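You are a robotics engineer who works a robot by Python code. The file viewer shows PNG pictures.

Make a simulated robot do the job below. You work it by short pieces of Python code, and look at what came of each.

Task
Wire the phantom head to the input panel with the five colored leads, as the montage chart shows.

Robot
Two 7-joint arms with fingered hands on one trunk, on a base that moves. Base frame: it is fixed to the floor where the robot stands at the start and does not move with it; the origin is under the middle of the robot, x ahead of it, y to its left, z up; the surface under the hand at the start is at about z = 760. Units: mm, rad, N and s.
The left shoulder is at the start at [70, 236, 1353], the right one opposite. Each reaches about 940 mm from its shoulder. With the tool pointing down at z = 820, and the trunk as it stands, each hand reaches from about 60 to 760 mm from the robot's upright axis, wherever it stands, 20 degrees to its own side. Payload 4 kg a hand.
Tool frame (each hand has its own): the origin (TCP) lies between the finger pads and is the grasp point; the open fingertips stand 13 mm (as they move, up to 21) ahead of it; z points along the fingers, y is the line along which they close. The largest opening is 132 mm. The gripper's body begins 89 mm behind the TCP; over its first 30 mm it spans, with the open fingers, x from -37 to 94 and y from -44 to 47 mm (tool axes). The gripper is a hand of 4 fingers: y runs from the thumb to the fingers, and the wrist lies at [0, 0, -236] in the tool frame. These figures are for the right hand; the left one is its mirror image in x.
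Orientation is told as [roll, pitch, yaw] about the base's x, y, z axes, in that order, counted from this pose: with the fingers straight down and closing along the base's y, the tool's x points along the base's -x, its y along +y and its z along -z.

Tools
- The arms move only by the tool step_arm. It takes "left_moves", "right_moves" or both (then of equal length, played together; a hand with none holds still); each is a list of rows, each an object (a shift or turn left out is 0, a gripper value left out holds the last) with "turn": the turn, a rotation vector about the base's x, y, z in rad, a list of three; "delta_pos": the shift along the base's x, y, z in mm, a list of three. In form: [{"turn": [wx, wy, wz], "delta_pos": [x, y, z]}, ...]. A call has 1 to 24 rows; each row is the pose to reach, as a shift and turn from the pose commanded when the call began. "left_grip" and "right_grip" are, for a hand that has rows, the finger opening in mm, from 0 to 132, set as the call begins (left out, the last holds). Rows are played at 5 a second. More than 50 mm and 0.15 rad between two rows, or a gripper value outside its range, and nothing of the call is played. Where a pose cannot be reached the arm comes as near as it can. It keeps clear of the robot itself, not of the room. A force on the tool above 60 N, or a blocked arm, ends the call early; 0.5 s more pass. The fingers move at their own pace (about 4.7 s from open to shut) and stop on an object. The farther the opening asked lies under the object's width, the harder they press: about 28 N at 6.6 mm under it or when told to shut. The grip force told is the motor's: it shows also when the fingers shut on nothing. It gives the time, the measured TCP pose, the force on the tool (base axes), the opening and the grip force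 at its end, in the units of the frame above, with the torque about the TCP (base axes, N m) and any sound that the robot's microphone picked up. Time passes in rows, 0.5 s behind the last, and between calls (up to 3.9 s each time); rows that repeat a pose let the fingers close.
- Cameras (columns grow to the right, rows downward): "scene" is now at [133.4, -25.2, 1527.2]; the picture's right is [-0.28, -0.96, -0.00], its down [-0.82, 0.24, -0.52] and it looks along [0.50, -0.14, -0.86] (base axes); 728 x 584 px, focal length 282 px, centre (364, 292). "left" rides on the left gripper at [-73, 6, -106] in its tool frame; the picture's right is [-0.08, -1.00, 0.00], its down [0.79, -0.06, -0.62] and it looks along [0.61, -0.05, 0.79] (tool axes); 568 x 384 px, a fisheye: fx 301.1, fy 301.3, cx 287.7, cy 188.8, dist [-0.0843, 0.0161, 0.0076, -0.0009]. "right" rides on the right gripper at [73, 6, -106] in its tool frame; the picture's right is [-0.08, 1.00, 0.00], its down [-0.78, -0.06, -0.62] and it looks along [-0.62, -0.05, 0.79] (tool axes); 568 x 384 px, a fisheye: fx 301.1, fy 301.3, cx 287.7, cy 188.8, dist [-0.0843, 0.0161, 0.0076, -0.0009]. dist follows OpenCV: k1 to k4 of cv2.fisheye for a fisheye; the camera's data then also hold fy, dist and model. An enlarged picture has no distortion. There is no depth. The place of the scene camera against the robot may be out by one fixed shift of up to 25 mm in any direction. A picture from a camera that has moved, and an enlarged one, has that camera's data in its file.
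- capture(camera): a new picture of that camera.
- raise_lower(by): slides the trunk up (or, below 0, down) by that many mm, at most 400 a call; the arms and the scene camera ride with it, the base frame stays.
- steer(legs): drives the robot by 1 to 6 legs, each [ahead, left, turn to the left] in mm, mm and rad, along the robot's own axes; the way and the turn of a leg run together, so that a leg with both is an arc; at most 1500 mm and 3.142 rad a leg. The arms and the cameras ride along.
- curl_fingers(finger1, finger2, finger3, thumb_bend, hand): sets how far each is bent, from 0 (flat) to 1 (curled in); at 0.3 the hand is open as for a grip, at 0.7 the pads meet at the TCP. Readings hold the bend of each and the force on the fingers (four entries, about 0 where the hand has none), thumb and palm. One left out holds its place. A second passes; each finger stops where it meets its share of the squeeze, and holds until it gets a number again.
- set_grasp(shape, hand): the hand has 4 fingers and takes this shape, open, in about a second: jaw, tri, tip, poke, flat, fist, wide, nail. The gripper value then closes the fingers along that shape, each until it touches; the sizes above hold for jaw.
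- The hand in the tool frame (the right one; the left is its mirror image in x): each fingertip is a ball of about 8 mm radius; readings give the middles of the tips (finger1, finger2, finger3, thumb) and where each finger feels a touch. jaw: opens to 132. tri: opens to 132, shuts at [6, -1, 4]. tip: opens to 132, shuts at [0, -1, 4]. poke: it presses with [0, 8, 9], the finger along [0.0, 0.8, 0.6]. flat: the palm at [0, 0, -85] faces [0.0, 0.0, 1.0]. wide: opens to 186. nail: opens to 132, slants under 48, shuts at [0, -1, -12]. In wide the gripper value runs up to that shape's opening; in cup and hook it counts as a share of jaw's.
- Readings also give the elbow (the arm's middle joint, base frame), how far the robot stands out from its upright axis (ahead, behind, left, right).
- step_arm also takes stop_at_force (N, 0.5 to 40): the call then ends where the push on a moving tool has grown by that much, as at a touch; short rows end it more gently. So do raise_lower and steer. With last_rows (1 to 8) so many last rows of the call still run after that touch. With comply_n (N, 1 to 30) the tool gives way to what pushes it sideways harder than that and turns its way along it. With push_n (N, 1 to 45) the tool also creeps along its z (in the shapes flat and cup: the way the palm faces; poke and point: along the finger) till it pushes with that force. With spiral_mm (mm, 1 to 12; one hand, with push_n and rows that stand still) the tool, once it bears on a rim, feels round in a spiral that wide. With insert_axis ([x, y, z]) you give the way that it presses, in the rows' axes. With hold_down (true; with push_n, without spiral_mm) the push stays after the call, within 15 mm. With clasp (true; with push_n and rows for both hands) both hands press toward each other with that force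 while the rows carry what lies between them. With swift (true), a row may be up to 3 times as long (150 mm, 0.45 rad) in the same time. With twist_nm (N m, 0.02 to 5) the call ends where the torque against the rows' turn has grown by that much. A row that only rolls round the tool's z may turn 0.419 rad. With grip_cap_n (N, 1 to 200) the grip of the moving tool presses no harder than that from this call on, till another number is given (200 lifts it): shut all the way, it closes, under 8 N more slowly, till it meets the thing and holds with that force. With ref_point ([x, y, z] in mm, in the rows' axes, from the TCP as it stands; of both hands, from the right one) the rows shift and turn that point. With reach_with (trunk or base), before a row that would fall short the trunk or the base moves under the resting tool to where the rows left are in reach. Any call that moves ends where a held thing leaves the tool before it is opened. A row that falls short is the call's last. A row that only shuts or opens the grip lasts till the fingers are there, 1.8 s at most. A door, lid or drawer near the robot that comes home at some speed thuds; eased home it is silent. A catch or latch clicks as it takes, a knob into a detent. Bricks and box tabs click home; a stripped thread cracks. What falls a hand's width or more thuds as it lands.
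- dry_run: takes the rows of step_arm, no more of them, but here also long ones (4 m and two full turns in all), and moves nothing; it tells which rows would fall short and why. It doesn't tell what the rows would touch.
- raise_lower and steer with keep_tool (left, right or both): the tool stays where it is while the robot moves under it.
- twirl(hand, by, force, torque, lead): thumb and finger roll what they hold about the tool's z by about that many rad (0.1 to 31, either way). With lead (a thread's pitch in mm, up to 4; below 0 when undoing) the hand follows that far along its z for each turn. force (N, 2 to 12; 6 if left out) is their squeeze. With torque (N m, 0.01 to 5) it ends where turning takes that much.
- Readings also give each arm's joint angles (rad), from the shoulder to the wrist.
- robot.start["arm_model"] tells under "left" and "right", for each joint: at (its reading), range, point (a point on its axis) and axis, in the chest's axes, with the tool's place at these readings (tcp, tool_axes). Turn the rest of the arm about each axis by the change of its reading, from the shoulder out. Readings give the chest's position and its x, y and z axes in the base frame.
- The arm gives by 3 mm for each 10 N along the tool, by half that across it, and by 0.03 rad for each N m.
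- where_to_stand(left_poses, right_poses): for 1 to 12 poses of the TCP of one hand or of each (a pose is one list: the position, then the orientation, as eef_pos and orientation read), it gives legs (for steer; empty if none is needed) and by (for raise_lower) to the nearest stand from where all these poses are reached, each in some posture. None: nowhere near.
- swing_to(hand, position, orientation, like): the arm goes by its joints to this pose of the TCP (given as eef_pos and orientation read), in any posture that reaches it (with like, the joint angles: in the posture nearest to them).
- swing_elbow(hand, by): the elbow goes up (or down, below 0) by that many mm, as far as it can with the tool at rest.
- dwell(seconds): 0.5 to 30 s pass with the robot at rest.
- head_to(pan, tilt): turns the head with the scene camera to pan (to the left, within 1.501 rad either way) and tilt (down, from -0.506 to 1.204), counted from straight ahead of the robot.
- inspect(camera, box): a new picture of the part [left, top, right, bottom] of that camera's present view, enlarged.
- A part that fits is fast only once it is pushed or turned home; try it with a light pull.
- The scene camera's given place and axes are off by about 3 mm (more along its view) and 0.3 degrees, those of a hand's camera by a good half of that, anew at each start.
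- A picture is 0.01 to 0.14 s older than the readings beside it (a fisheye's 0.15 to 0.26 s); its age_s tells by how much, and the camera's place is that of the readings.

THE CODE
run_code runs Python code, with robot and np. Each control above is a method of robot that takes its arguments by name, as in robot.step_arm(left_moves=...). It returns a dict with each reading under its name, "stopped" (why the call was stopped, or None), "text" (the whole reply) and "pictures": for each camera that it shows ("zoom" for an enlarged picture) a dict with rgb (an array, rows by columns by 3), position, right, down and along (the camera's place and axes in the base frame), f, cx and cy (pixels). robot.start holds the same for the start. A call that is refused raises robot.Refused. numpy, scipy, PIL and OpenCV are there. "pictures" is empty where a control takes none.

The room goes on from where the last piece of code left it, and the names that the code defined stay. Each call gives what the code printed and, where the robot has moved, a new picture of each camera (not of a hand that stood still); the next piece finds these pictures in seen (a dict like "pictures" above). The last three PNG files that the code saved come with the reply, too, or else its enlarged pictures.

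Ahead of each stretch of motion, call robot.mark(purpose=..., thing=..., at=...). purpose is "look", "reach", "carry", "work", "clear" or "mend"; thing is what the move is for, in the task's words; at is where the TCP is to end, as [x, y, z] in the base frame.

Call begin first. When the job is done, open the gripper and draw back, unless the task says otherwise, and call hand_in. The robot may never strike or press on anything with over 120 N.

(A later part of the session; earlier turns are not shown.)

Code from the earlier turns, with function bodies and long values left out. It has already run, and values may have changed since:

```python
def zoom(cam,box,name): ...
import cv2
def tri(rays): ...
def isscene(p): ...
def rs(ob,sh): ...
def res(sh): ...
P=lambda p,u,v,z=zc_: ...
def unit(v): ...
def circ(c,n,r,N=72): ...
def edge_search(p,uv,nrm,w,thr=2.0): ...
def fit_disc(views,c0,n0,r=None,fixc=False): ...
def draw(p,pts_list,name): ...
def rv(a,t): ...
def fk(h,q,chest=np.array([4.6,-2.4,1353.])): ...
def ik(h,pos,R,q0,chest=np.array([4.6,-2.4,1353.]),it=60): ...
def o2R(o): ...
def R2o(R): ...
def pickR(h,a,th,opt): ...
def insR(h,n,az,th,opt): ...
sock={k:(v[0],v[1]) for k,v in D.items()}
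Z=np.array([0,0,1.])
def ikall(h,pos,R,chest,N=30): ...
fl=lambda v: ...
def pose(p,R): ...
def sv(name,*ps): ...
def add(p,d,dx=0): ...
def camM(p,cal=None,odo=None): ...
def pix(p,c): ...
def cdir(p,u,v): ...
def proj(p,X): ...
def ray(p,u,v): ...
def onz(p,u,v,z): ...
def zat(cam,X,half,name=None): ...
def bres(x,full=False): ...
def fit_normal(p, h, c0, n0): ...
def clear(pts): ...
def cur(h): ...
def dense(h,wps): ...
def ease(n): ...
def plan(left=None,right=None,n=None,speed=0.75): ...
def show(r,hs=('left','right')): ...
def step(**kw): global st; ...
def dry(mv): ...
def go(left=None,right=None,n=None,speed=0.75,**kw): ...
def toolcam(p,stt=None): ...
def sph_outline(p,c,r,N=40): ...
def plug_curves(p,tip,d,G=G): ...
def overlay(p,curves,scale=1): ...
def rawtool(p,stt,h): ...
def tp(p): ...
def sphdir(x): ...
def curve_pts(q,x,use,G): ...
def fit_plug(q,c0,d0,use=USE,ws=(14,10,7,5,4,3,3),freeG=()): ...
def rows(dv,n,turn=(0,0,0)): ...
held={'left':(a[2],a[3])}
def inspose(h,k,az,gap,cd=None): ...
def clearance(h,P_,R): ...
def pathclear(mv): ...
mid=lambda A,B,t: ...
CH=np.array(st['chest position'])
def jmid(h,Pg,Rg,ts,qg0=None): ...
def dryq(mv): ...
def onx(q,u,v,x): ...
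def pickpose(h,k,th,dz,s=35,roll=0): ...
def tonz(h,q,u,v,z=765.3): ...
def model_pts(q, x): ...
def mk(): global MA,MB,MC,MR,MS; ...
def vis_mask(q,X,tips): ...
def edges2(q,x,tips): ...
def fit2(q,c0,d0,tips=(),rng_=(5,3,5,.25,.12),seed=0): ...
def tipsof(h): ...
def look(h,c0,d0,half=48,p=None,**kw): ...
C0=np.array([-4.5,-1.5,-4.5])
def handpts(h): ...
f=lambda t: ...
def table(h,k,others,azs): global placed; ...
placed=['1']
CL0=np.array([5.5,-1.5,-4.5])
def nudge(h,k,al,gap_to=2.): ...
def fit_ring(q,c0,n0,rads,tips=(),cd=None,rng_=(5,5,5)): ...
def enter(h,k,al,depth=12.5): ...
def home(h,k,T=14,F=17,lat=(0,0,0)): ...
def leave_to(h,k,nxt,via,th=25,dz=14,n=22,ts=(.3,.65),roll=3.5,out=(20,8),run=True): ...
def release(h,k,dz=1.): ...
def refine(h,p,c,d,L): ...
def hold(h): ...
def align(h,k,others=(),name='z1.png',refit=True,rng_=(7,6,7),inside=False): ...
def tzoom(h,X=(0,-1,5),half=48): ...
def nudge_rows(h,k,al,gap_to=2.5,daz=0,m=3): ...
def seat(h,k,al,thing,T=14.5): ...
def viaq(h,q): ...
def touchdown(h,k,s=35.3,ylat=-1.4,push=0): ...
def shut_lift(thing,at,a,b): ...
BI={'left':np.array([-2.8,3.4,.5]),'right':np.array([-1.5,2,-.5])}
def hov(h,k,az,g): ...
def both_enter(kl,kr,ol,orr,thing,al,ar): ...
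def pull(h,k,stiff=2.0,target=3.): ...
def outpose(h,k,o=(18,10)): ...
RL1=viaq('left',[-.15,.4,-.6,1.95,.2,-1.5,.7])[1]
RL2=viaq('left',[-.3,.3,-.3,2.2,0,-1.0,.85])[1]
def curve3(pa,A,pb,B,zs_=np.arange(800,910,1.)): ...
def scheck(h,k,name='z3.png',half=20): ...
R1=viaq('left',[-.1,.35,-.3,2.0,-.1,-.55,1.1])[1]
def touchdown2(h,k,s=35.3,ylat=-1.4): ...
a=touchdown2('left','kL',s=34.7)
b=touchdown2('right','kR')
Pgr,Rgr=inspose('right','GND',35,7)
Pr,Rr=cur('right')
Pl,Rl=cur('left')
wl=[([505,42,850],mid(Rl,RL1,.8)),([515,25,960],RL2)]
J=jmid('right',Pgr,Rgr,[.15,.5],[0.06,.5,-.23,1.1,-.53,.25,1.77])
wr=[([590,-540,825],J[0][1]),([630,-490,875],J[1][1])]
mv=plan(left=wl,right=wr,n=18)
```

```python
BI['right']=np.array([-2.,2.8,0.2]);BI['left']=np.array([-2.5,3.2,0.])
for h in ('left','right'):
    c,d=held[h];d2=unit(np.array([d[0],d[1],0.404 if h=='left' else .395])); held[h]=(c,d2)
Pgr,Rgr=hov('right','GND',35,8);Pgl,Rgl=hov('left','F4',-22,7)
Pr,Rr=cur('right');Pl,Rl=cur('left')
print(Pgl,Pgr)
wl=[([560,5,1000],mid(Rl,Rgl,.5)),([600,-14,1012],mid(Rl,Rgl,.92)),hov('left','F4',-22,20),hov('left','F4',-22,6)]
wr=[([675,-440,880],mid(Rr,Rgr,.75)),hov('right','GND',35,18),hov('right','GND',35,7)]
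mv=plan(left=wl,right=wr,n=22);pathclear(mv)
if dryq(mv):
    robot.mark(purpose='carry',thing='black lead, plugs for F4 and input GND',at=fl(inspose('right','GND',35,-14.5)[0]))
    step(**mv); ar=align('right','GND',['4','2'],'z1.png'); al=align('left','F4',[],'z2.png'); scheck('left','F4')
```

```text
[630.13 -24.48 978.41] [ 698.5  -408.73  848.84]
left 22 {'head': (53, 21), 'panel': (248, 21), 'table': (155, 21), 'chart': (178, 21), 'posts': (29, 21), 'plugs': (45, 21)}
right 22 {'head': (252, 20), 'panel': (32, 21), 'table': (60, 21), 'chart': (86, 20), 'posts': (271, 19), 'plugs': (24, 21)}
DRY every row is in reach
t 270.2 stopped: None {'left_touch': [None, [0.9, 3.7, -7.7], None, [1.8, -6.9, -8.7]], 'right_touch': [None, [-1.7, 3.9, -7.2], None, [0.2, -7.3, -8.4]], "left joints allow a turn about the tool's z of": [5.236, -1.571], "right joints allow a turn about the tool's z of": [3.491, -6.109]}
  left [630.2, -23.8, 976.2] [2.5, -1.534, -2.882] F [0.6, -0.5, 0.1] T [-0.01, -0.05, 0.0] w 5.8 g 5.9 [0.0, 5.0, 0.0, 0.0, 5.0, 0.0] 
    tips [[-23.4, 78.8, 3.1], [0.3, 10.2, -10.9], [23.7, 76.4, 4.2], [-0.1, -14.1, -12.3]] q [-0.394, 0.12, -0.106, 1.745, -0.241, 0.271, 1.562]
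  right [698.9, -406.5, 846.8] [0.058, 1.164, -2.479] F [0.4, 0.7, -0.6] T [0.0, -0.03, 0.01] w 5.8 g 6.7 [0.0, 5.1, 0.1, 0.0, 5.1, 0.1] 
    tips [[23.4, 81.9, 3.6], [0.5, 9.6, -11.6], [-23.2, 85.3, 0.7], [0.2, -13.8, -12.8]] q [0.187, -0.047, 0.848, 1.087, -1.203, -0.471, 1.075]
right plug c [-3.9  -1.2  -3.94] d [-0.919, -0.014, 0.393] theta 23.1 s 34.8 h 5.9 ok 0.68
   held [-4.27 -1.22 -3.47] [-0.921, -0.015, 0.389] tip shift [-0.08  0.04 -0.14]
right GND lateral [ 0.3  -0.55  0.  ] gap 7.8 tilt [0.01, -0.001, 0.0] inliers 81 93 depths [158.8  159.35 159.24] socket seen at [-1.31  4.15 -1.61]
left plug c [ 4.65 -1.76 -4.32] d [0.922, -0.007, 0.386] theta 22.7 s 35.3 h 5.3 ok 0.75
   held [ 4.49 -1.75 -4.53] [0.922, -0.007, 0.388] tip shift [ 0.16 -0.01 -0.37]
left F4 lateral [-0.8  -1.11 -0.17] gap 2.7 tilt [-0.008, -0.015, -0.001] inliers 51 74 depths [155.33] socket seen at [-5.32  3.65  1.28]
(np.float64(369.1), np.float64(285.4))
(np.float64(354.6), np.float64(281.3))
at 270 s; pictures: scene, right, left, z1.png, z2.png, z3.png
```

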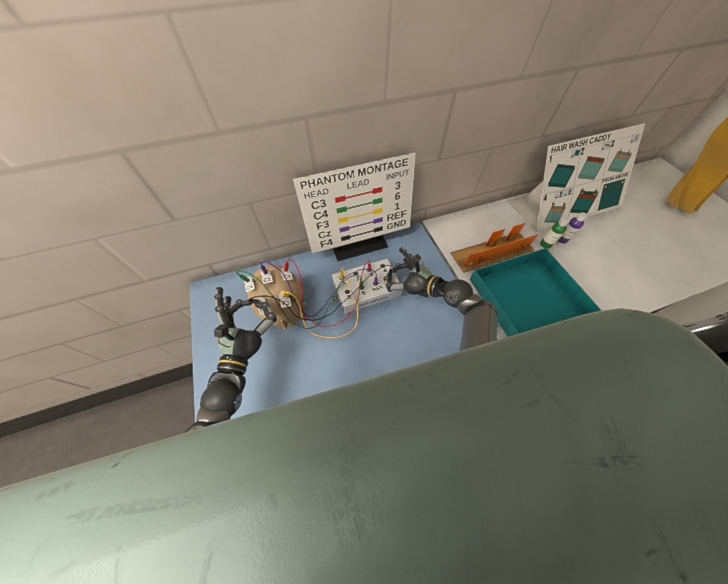

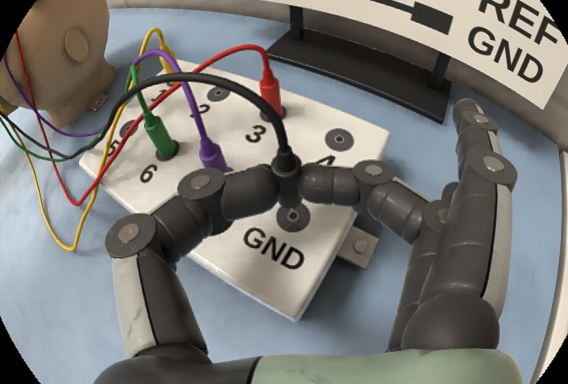

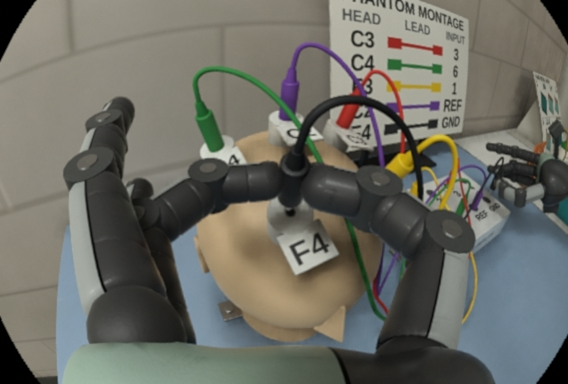

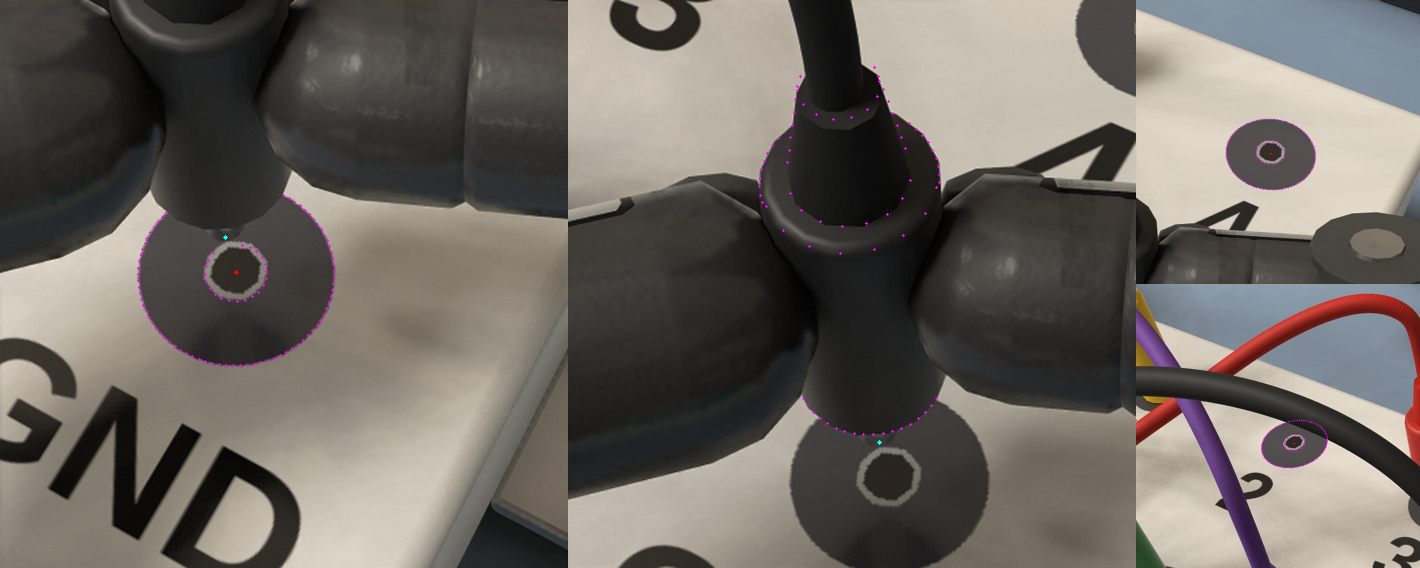

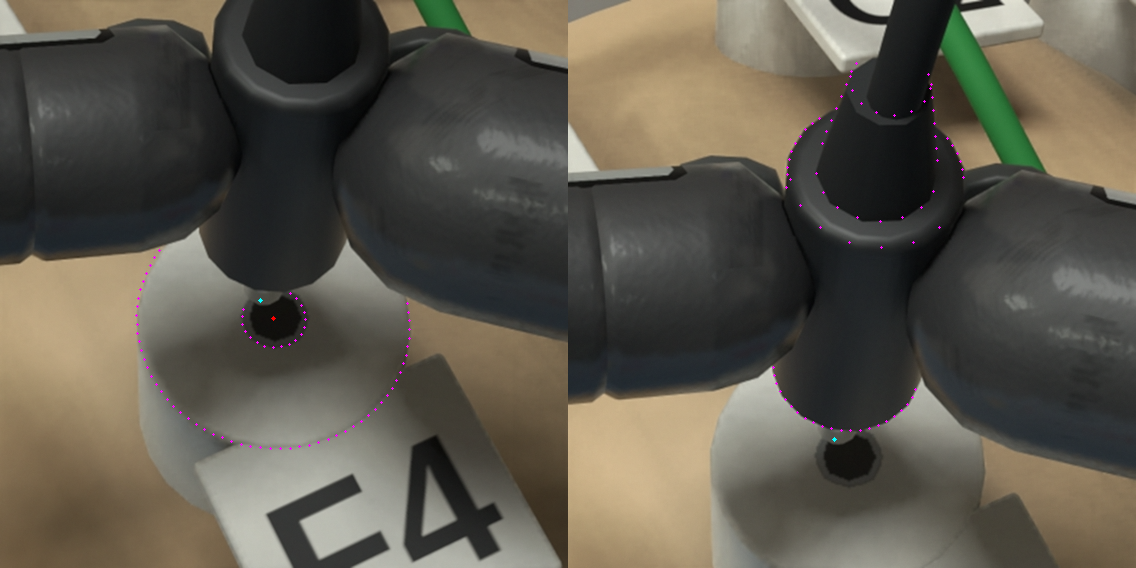

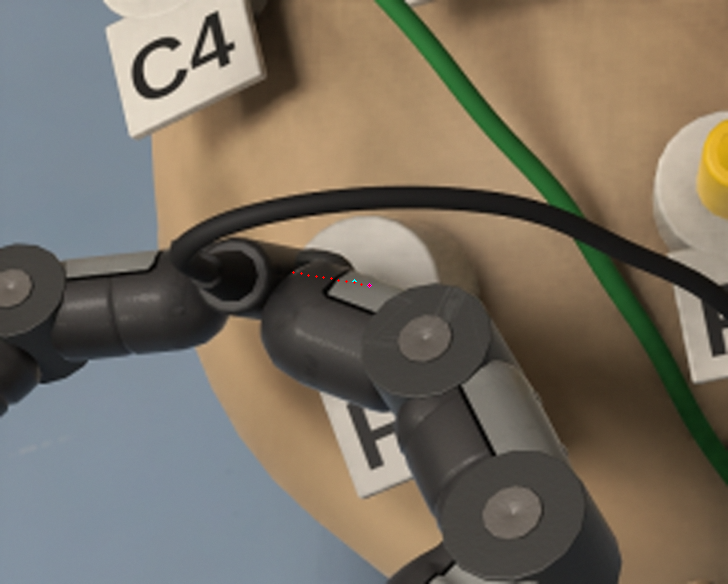

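```python
R=cur('left')[1];n=sock['F4'][1];fw=unit(R[:,2]-n*(R[:,2]@n))
mv={**nudge_rows('right','GND',ar),**nudge_rows('left','F4',(al[0]+fw*.35,3.4,al[2]),2.6)}
assert dryq(mv)
robot.mark(purpose='carry',thing='black lead, plugs for F4 and input GND',at=fl(cur('right')[0]-Z*(ar[1]+14.5)))
step(**mv)
al=align('left','F4',[],'z3.png')
if np.linalg.norm(al[0])<1.3:
    robot.mark(purpose='work',thing='black lead, plug into F4',at=fl(cur('left')[0]-n*(2.5+14.5)))
    enter('left','F4',(al[0]*.7+fw*.1,max(al[1],2.3),al[2]));al=align('left','F4',[],'z2.png')
else: print('LEFT NOT ENTERED')
ar=align('right','GND',['4','2'],'z1.png')
if np.linalg.norm(ar[0])<1.8 and ar[1]>.5:
    robot.mark(purpose='work',thing='black lead, plug into input GND',at=fl(cur('right')[0]-Z*(ar[1]+14.5)))
    enter('right','GND',ar);ar=align('right','GND',['4','2'],'z1.png')
else: print('RIGHT NOT ENTERED')
```

```text
DRY every row is in reach
t 271.1 stopped: None {'left_touch': [None, [0.8, 4.2, -7.3], None, [1.2, -7.3, -7.5]], 'right_touch': [None, [-0.9, 4.5, -7.7], None, [-0.8, -7.5, -8.4]], "left joints allow a turn about the tool's z of": [5.236, -1.571], "right joints allow a turn about the tool's z of": [5.411, -6.109]}
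  left [632.5, -27.9, 976.2] [2.481, -1.536, -2.865] F [0.1, -0.1, 0.9] T [0.03, -0.02, 0.01] w 5.8 g 6.4 [0.1, 5.0, 0.0, 0.0, 5.1, 0.0] 
    tips [[-23.4, 78.8, 3.1], [0.3, 10.2, -10.9], [23.7, 76.4, 4.2], [-0.1, -14.1, -12.3]] q [-0.393, 0.117, -0.11, 1.747, -0.239, 0.267, 1.559]
  right [700.0, -408.7, 842.8] [0.059, 1.165, -2.479] F [0.0, -0.3, 0.5] T [0.01, -0.01, -0.02] w 5.8 g 6.1 [0.0, 5.0, 0.0, 0.0, 5.1, 0.0] 
    tips [[23.4, 81.9, 3.6], [0.5, 9.6, -11.6], [-23.2, 85.3, 0.7], [0.2, -13.8, -12.8]] q [0.192, -0.038, 0.845, 1.056, -1.19, -0.461, 1.056]
left plug c [ 4.68 -1.77 -4.28] d [0.922, -0.006, 0.386] theta 22.7 s 35.3 h 5.3 ok 0.75
   held [ 4.49 -1.75 -4.53] [0.922, -0.006, 0.388] tip shift [ 0.    0.04 -0.01]
left F4 lateral [-0.76  0.37 -0.4 ] gap 2.2 tilt [-0.008, -0.017, -0.001] inliers 55 76 depths [154.53] socket seen at [-3.27  1.14  1.52]
t 273.8 stopped: None {'left_touch': [None, [3.2, 4.1, -6.2], None, [1.8, -6.9, -6.7]], 'right_touch': [None, [-0.6, 3.8, -7.6], None, [-0.5, -6.8, -8.7]], "left joints allow a turn about the tool's z of": [5.236, -1.571]}
  left [636.2, -28.2, 963.5] [2.485, -1.534, -2.866] F [-0.3, 0.8, 2.9] T [0.01, -0.02, 0.0] w 6.2 g 14.3 [0.0, 11.3, 0.0, 0.0, 10.1, 0.0] 
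    tips [[-22.5, 78.1, 3.8], [0.3, 10.2, -10.9], [23.6, 77.2, 3.5], [-0.1, -14.1, -12.3]] q [-0.367, 0.112, -0.117, 1.691, -0.239, 0.295, 1.548]
left plug c [ 2.84 -1.72 -6.48] d [0.898, 0.011, 0.439] theta 26.0 s 33.0 h 3.7 ok 0.62
   held [ 4.41 -1.81 -4.48] [0.905, 0.013, 0.426] tip shift [-0.56  0.49  1.14]
left F4 lateral [-0.41  0.42 -0.25] gap -8.3 tilt [-0.01, 0.031, -0.009] inliers 36 44 depths [145.6] socket seen at [-2.15  2.52 -0.96]
right plug c [-3.79 -1.19 -4.11] d [-0.918, -0.015, 0.396] theta 23.3 s 34.6 h 5.7 ok 0.67
   held [-4.28 -1.23 -3.47] [-0.92, -0.015, 0.392] tip shift [ 0.02 -0.02  0.07]
right GND lateral [-0.27 -1.12  0.  ] gap 1.3 tilt [0.01, -0.0, 0.0] inliers 68 80 depths [152.48 153.14 153.08] socket seen at [-1.09  1.88  0.98]
t 276.5 stopped: stopped in row 11 (right hand): the force on the tool changed by as much as was asked; the commanded pose now lies on the row's line, as far along as the tool got {'left_touch': [None, [2.6, 3.8, -6.9], None, [1.3, -7.6, -6.8]], 'right_touch': [None, [-3.0, 4.9, -5.9], None, [-2.6, -7.4, -6.6]], "right joints allow a turn about the tool's z of": [5.236, -6.109], 'stopped in row 11 (right hand)': "the force on the tool changed by as much as was asked; the commanded pose now lies on the row's line, as far along as the tool got"}
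  right [697.8, -409.2, 833.0] [0.059, 1.162, -2.48] F [0.0, -0.9, -1.0] T [0.01, -0.01, 0.02] w 4.9 g 13.4 [0.0, 11.0, 0.0, 0.0, 10.7, 0.0] 
    tips [[23.4, 81.9, 3.6], [0.5, 9.6, -11.6], [-23.4, 79.9, 2.4], [0.0, -13.6, -13.2]] q [0.194, -0.024, 0.84, 1.011, -1.176, -0.44, 1.026]
right plug c [-3.47 -1.08 -3.73] d [-0.9, -0.009, 0.435] theta 25.8 s 34.7 h 5.9 ok 0.7
   held [-3.89 -1.12 -3.18] [-0.902, -0.01, 0.432] tip shift [0.9  0.28 1.44]
right GND lateral [-0.47 -0.52  0.  ] gap -8.6 tilt [-0.011, 0.039, 0.0] inliers 35 35 depths [143.41 145.06 145.2 ] socket seen at [-1.65  2.23  1.16]
at 277 s; pictures: scene, right, left, z3.png, z2.png, z1.png
```

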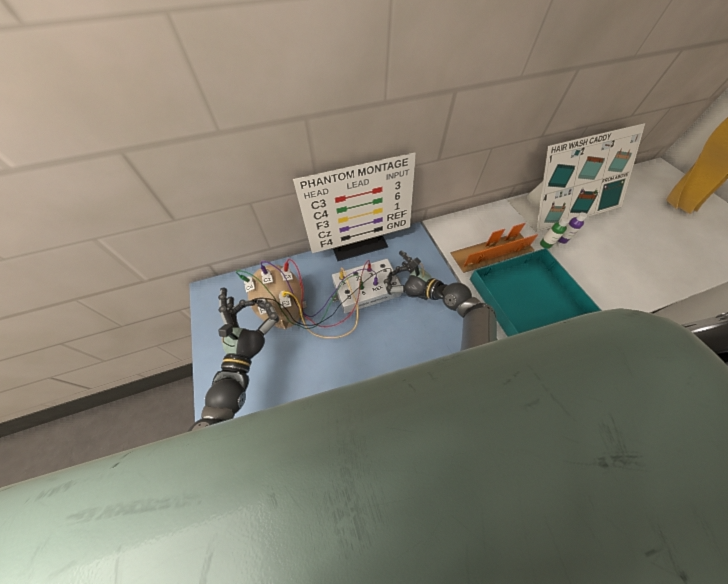

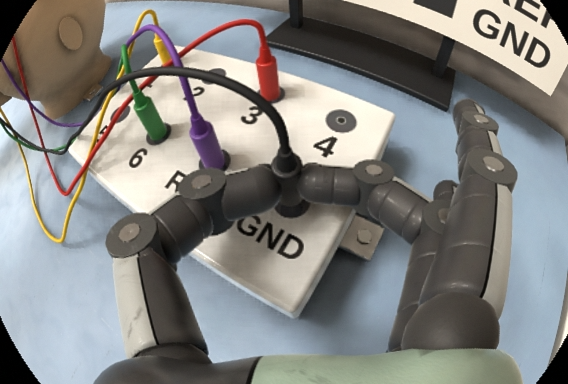

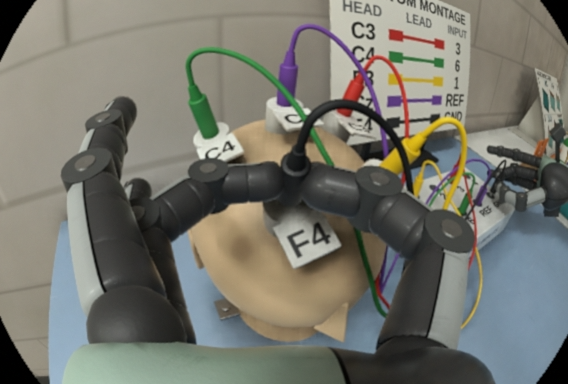

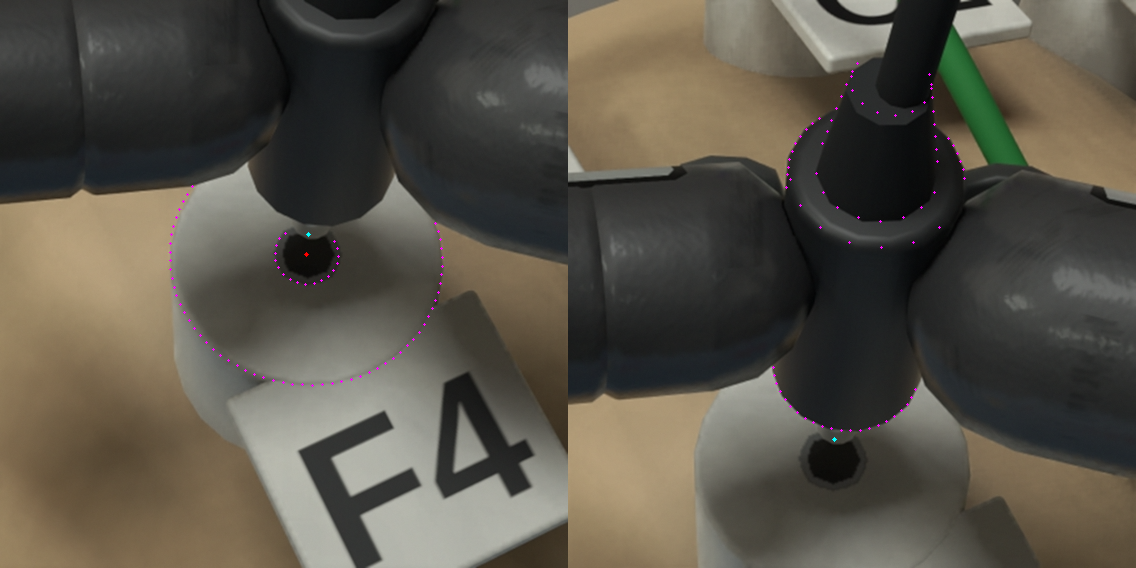

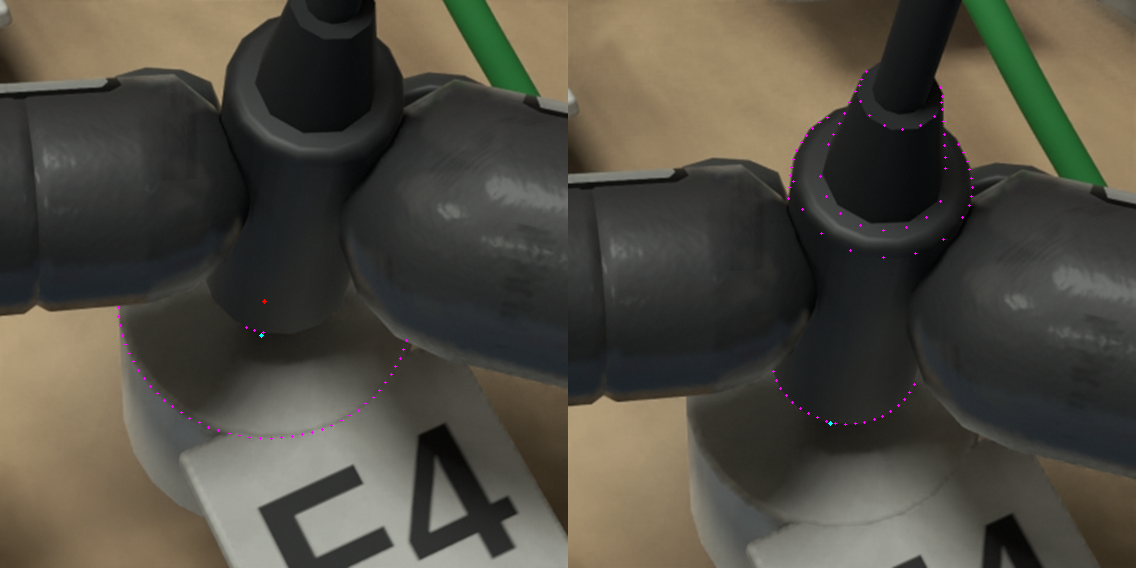

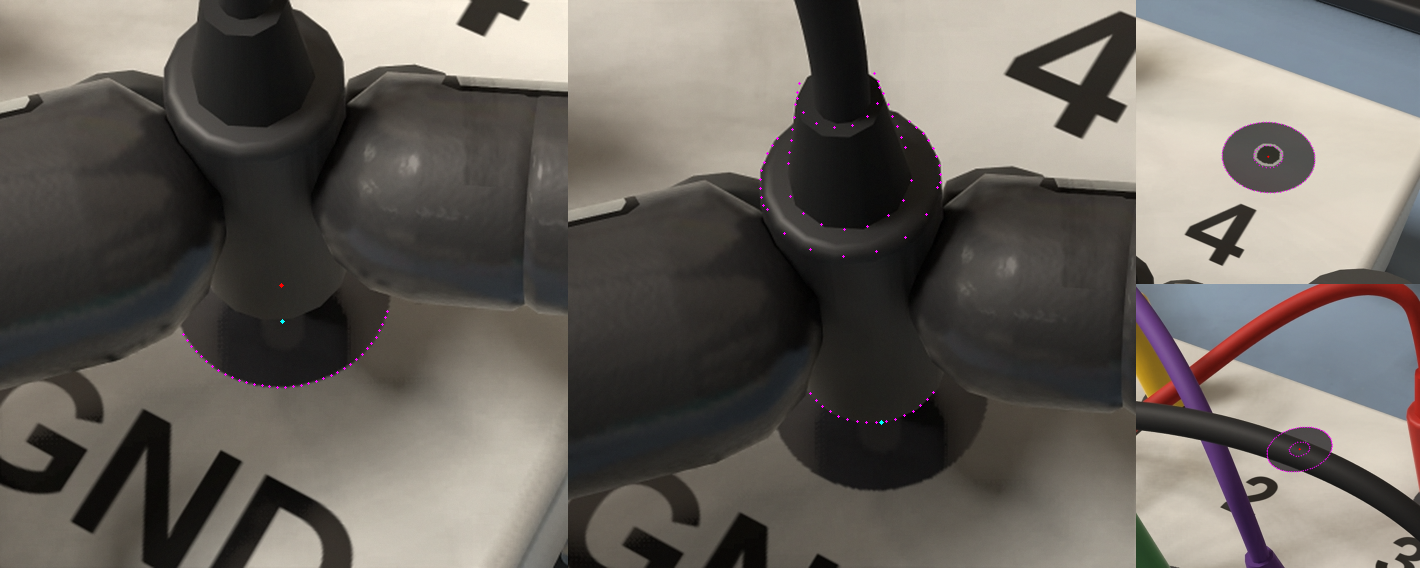

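```python
assert dryq({'right_moves':rows([0,0,-16],4)})
okr,p1,p2=seat('right','GND',(ar[0],ar[1],ar[2]*.6),'black lead, plug into input GND',T=15.5)
print(okr)
sv('z1.png',p1,p2)
```

```text
DRY every row is in reach
t 279.8 stopped: None {'left_touch': [None, [1.0, 4.5, -7.5], None, [-0.6, -6.5, -9.0]], 'right_touch': [None, [-2.2, 4.7, -5.3], None, [-3.4, -7.3, -5.6]], "right joints allow a turn about the tool's z of": [5.236, -6.109], 'heard': 'snap'}
  right [699.4, -408.7, 824.7] [0.066, 1.167, -2.469] F [-2.1, 1.9, 15.4] T [0.0, 0.14, 0.01] w 4.8 g 21.7 [0.1, 18.7, 0.1, 0.0, 22.0, 0.0] 
    tips [[23.4, 81.9, 3.6], [0.5, 9.6, -11.6], [-23.0, 78.6, 3.0], [0.0, -13.6, -13.2]] q [0.209, 0.002, 0.827, 0.934, -1.155, -0.408, 0.983]
axial force 15.4
t 281.6 stopped: None {'left_touch': [None, [2.5, 4.0, -7.1], None, [0.1, -7.7, -8.7]], 'right_touch': [None, [-1.5, 4.3, -4.1], None, [-2.4, -7.1, -3.9]], "right joints allow a turn about the tool's z of": [5.236, -6.109]}
  right [698.4, -408.5, 826.3] [0.053, 1.165, -2.483] F [-2.1, 0.4, -6.4] T [0.05, -0.02, -0.04] w 4.0 g 22.6 [0.0, 14.3, 0.1, 0.0, 15.7, 0.0] 
    tips [[24.0, 78.9, 4.5], [0.5, 9.6, -11.6], [-22.6, 77.6, 4.0], [0.9, -12.8, -12.3]] q [0.201, -0.01, 0.831, 0.969, -1.162, -0.422, 1.004]
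axial force 15.4 -> -6.4 over 9.758823529411766
True
at 282 s; pictures: scene, right, z1.png
```

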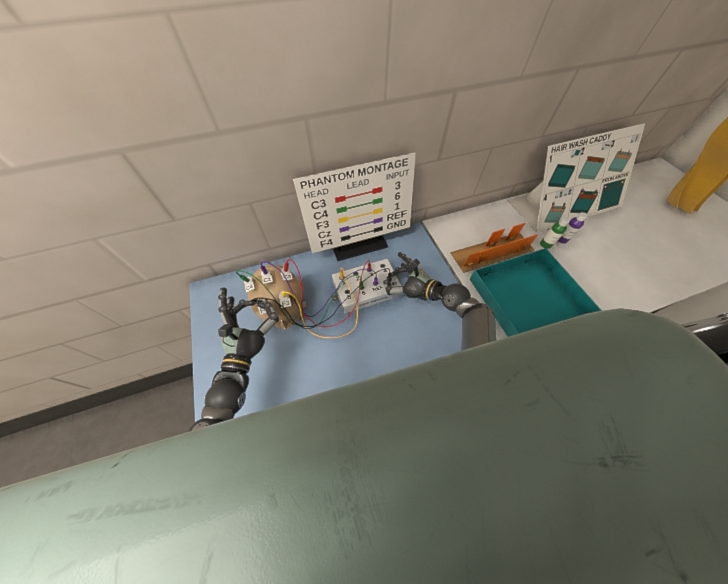

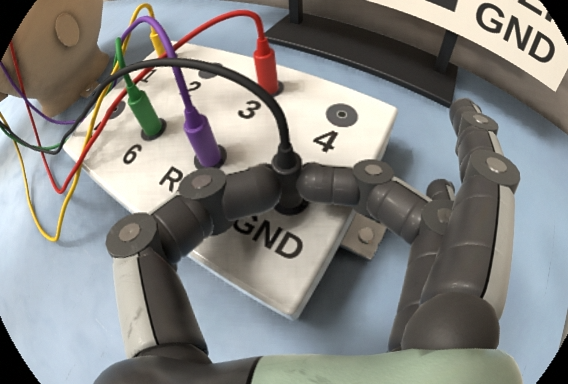

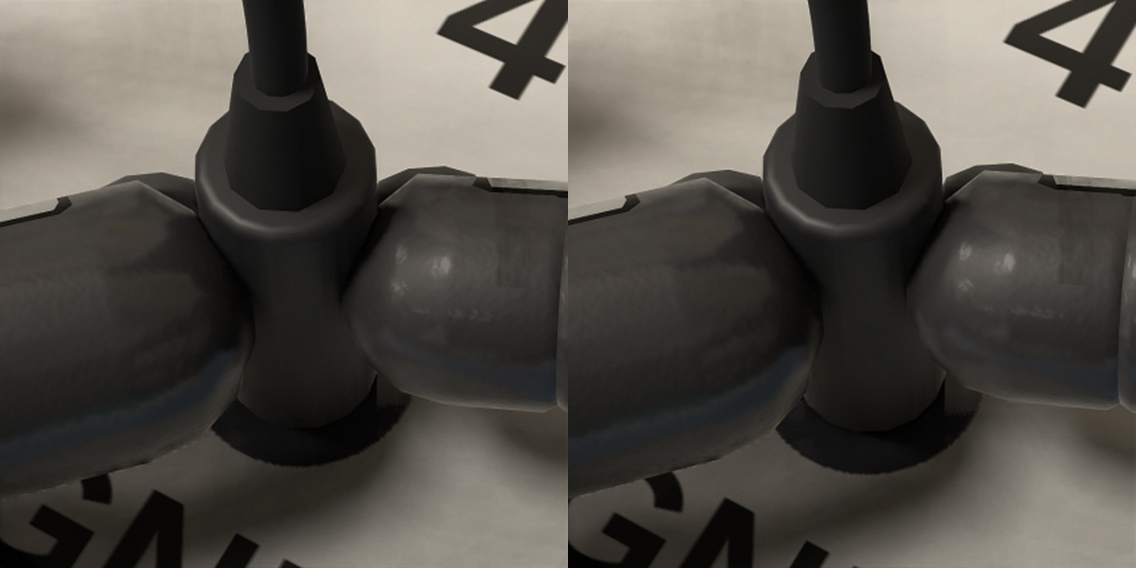

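```python
placed.append('GND')
robot.mark(purpose='clear',thing='black lead, plug in input GND',at=fl(cur('right')[0]-Z*3))
release('right','GND',3.0)
okl,p3,p4=seat('left','F4',(al[0],al[1],al[2]*.6),'black lead, plug into F4',T=13.5)
print(okl)
sv('z1.png',p3,p4,tzoom('right',C0))
```

```text
t 282.8 stopped: None {'left_mean force': [-0.26, 0.72, 0.56], 'left_touch': [None, [2.8, 4.7, -7.6], None, [0.5, -6.7, -8.3]], 'right_mean force': [-0.36, 0.24, -0.55], "right joints allow a turn about the tool's z of": [5.236, -6.109]}
  right [699.5, -408.4, 824.6] [0.059, 1.163, -2.479] F [-0.2, 0.7, 0.0] T [-0.02, 0.02, -0.03] w 15.5 g 0.0 [0.1, 0.0, 0.1, 0.0, 0.1, 0.0] 
    tips [[23.6, 87.7, -1.7], [-0.5, 15.9, -10.1], [-23.4, 87.0, -1.6], [-0.5, -20.3, -12.6]] q [0.202, -0.007, 0.829, 0.958, -1.157, -0.417, 0.997]
t 285.2 stopped: None {'left_touch': [None, [2.8, 4.8, -5.4], None, [3.0, -6.6, -5.4]], "left joints allow a turn about the tool's z of": [5.236, -1.571], 'heard': 'snap'}
  left [638.8, -29.6, 958.2] [2.567, -1.529, -2.951] F [-7.4, 2.8, 13.3] T [0.02, 0.06, 0.01] w 5.1 g 21.9 [0.0, 20.0, 0.1, 0.0, 19.9, 0.1] 
    tips [[-22.5, 78.1, 3.8], [0.3, 10.2, -10.9], [23.3, 77.9, 4.1], [0.1, -12.2, -12.3]] q [-0.344, 0.108, -0.119, 1.648, -0.241, 0.319, 1.541]
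axial force 15.409522038711309
t 287.0 stopped: None {'left_touch': [None, [3.0, 4.8, -5.3], None, [3.3, -7.1, -4.9]], "left joints allow a turn about the tool's z of": [5.236, -1.571]}
  left [638.6, -29.5, 958.8] [2.454, -1.538, -2.834] F [0.8, 0.3, -6.8] T [0.01, -0.07, 0.0] w 3.5 g 21.6 [0.1, 18.4, 0.0, 0.1, 17.4, 0.0] 
    tips [[-23.2, 77.3, 3.1], [-0.4, 10.5, -10.2], [23.6, 77.1, 3.8], [0.2, -13.3, -11.7]] q [-0.36, 0.11, -0.117, 1.674, -0.241, 0.302, 1.545]
axial force 15.409522038711309 -> -6.416928617178442 over 9.763584548767419
True
at 287 s; pictures: scene, right, left, z1.png
```

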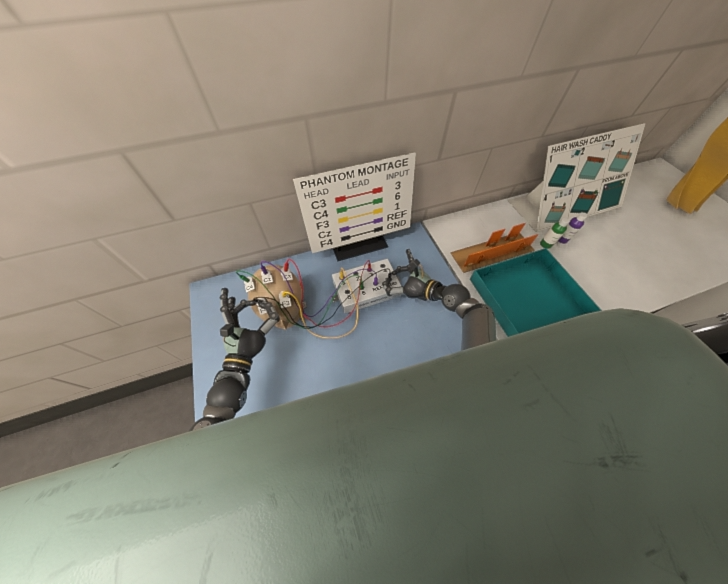

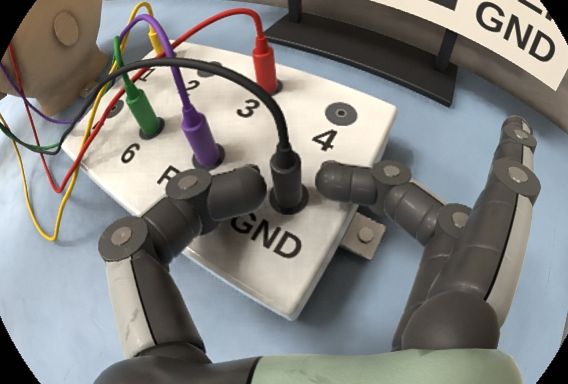

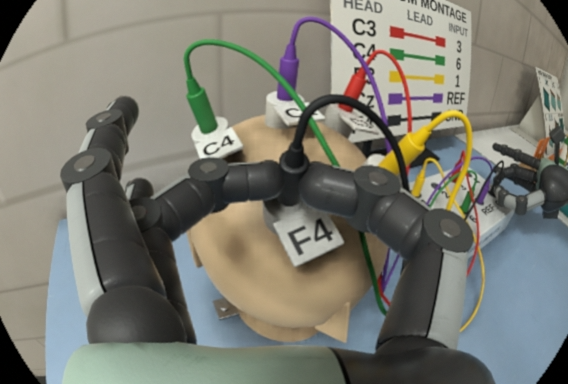

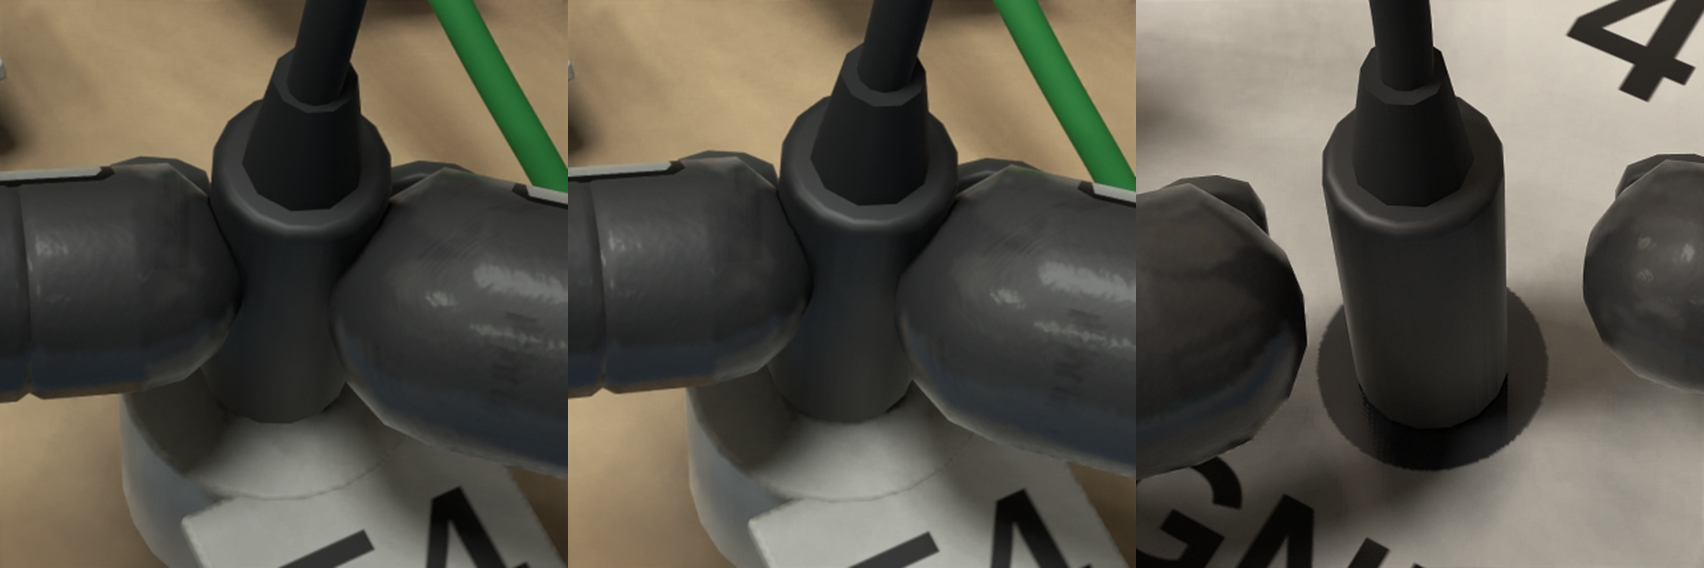

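```python
placed.append('F4')
robot.mark(purpose='clear',thing='black lead, plug in F4',at=fl(outpose('left','F4')[0]))
release('left','F4',3.0)
def pz(h,k,half=32):
    P_,R=cur(h);p=tzoom(h,R.T@(sock[k][0]+BI[h]+sock[k][1]*8-P_),half);return {'rgb':cv2.resize(p['rgb'],(360,360),interpolation=cv2.INTER_AREA)}
sv('z1.png',*[pz('right',k,hf) for k,hf in (('1',22),('3',25),('6',25),('REF',30),('GND',40))])
sv('z2.png',*[pz('left',k,hf) for k,hf in (('C4',28),('Cz',28),('C3',25),('F3',30),('F4',42))])
```

```text
t 288.2 stopped: None {'left_mean force': [-0.91, 1.21, -0.71], 'right_mean force': [0.13, -0.09, -0.07], "left joints allow a turn about the tool's z of": [5.236, -1.571]}
  left [639.0, -29.7, 958.0] [2.507, -1.535, -2.89] F [-0.1, 0.5, 0.0] T [0.0, -0.02, 0.04] w 13.9 g 0.1 [0.0, 0.0, 0.1, 0.1, 0.1, 0.0] 
    tips [[-22.8, 81.8, 2.0], [-0.2, 15.9, -9.8], [23.6, 80.9, 2.3], [0.2, -18.0, -12.1]] q [-0.354, 0.108, -0.119, 1.667, -0.241, 0.305, 1.543]
at 288 s; pictures: scene, left, z1.png, z2.png
```

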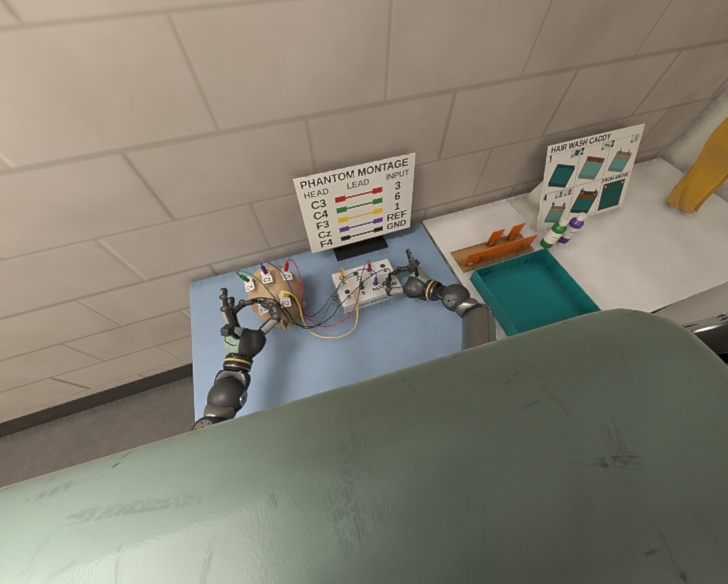

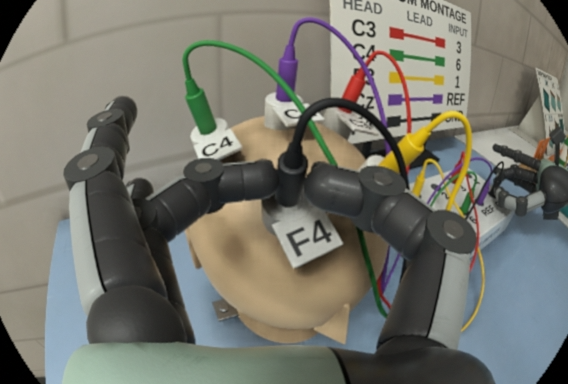

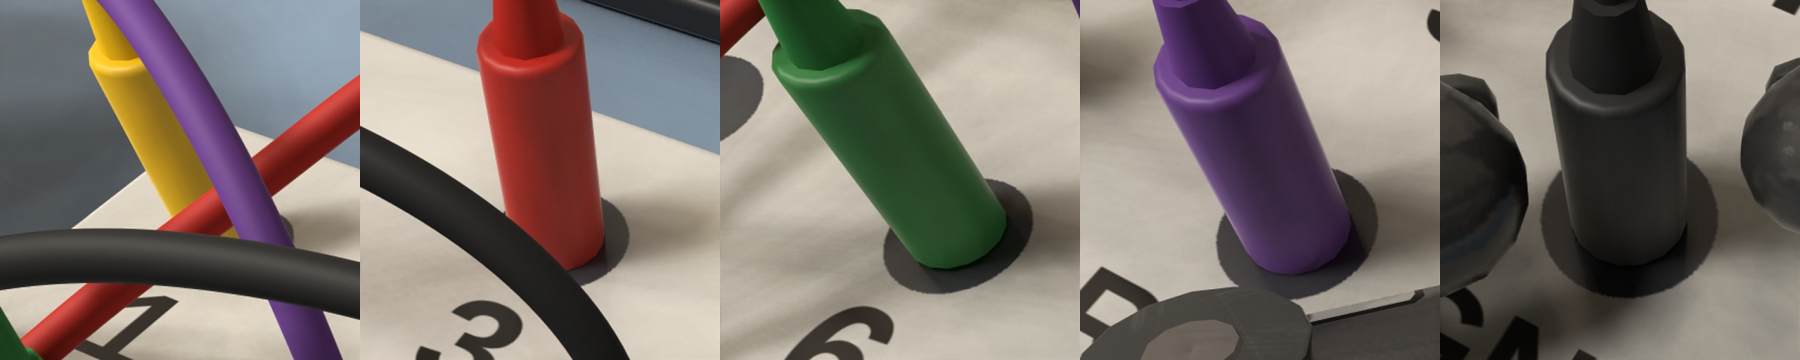

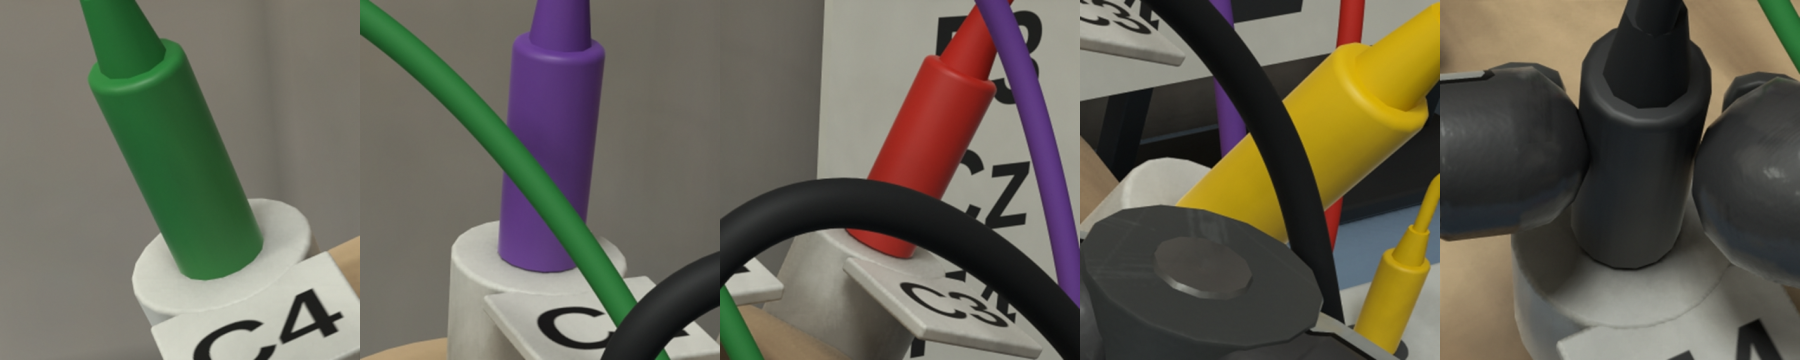

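```python
ol=outpose('left','F4',(32,12));or_=outpose('right','GND',(32,14))
PL=np.array([530,50,995.]);PR=np.array([590,-505,905.])
robot.mark(purpose='clear',thing='black lead, phantom head and input panel',at=fl(PR))
mv=plan(left=[ol],right=[or_],n=5);pathclear(mv);assert dryq(mv)
step(**mv,left_grip=22,right_grip=22)
mv=plan(left=[(PL,mid(ol[1],R1,.35))],right=[(PR,or_[1])],n=8);pathclear(mv);assert dryq(mv)
step(**mv,left_grip=70,right_grip=70)
zat('scene',[670,-190,860],92,'z1.png')
sv('z2.png',*[pz('right',k,hf) for k,hf in (('1',18),('3',18),('6',18),('REF',20),('GND',22))])
sv('z3.png',*[pz('left',k,hf) for k,hf in (('C4',22),('Cz',22),('C3',20),('F3',22),('F4',25))])
```

```text
left 5 {'head': (34, 0), 'panel': (232, 0), 'table': (133, 4), 'chart': (173, 0), 'posts': (9, 0), 'plugs': (0, 0)}
right 5 {'head': (255, 0), 'panel': (10, 0), 'table': (39, 0), 'chart': (88, 0), 'posts': (282, 0), 'plugs': (-3, 0)}
DRY every row is in reach
t 289.8 stopped: None {"left joints allow a turn about the tool's z of": [5.236, -1.571], "right joints allow a turn about the tool's z of": [5.411, -6.109]}
  left [609.3, -16.9, 955.0] [2.478, -1.537, -2.861] F [0.0, -0.7, 0.2] T [0.01, -0.02, 0.04] w 22.2 g 0.1 [0.0, 0.0, 0.0, 0.0, 0.1, 0.0] 
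    tips [[-22.6, 103.1, -12.0], [0.0, 18.8, -11.5], [23.2, 102.0, -11.9], [-0.6, -19.8, -13.5]] q [-0.436, 0.129, -0.098, 1.712, -0.248, 0.346, 1.548]
  right [674.0, -427.6, 837.2] [0.055, 1.164, -2.481] F [0.5, -0.8, 0.0] T [0.01, 0.0, -0.02] w 20.8 g 0.0 [0.0, 0.0, 0.0, 0.0, 0.0, 0.0] 
    tips [[22.7, 102.9, -11.9], [0.0, 18.8, -9.7], [-23.1, 101.2, -12.1], [0.0, -19.5, -12.6]] q [0.145, -0.009, 0.864, 1.077, -1.246, -0.429, 1.084]
left 8 {'head': (57, 0), 'panel': (251, 0), 'table': (137, 0), 'chart': (204, 0), 'posts': (28, 0), 'plugs': (27, 0)}
right 8 {'head': (279, 0), 'panel': (25, 0), 'table': (53, 0), 'chart': (115, 0), 'posts': (302, 0), 'plugs': (28, 0)}
DRY every row is in reach
t 292.0 stopped: None {"left joints allow a turn about the tool's z of": [4.712, -1.745], "right joints allow a turn about the tool's z of": [1.396, -5.411]}
  left [527.1, 51.8, 996.6] [1.239, -1.266, -1.649] F [-1.5, 0.0, 0.2] T [0.0, 0.01, 0.02] w 70.1 g 0.1 [0.0, 0.1, 0.1, 0.1, 0.1, 0.0] 
    tips [[-22.6, 103.1, -12.0], [-0.4, 43.5, 4.3], [23.2, 102.0, -11.9], [-0.1, -45.6, 2.7]] q [-0.742, 0.304, 0.031, 2.051, -0.232, 0.229, 1.456]
  right [591.2, -504.8, 907.8] [0.057, 1.164, -2.481] F [0.7, 0.0, 0.8] T [-0.01, 0.01, 0.0] w 69.6 g 0.0 [0.1, 0.0, 0.0, 0.0, 0.0, 0.0] 
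    tips [[22.7, 102.9, -11.9], [0.3, 42.9, 4.0], [-23.1, 101.2, -12.1], [0.2, -44.5, 1.9]] q [-0.171, 0.227, 0.693, 1.463, -1.29, -0.106, 1.534]
at 292 s; pictures: scene, right, left, z1.png, z2.png, z3.png
```

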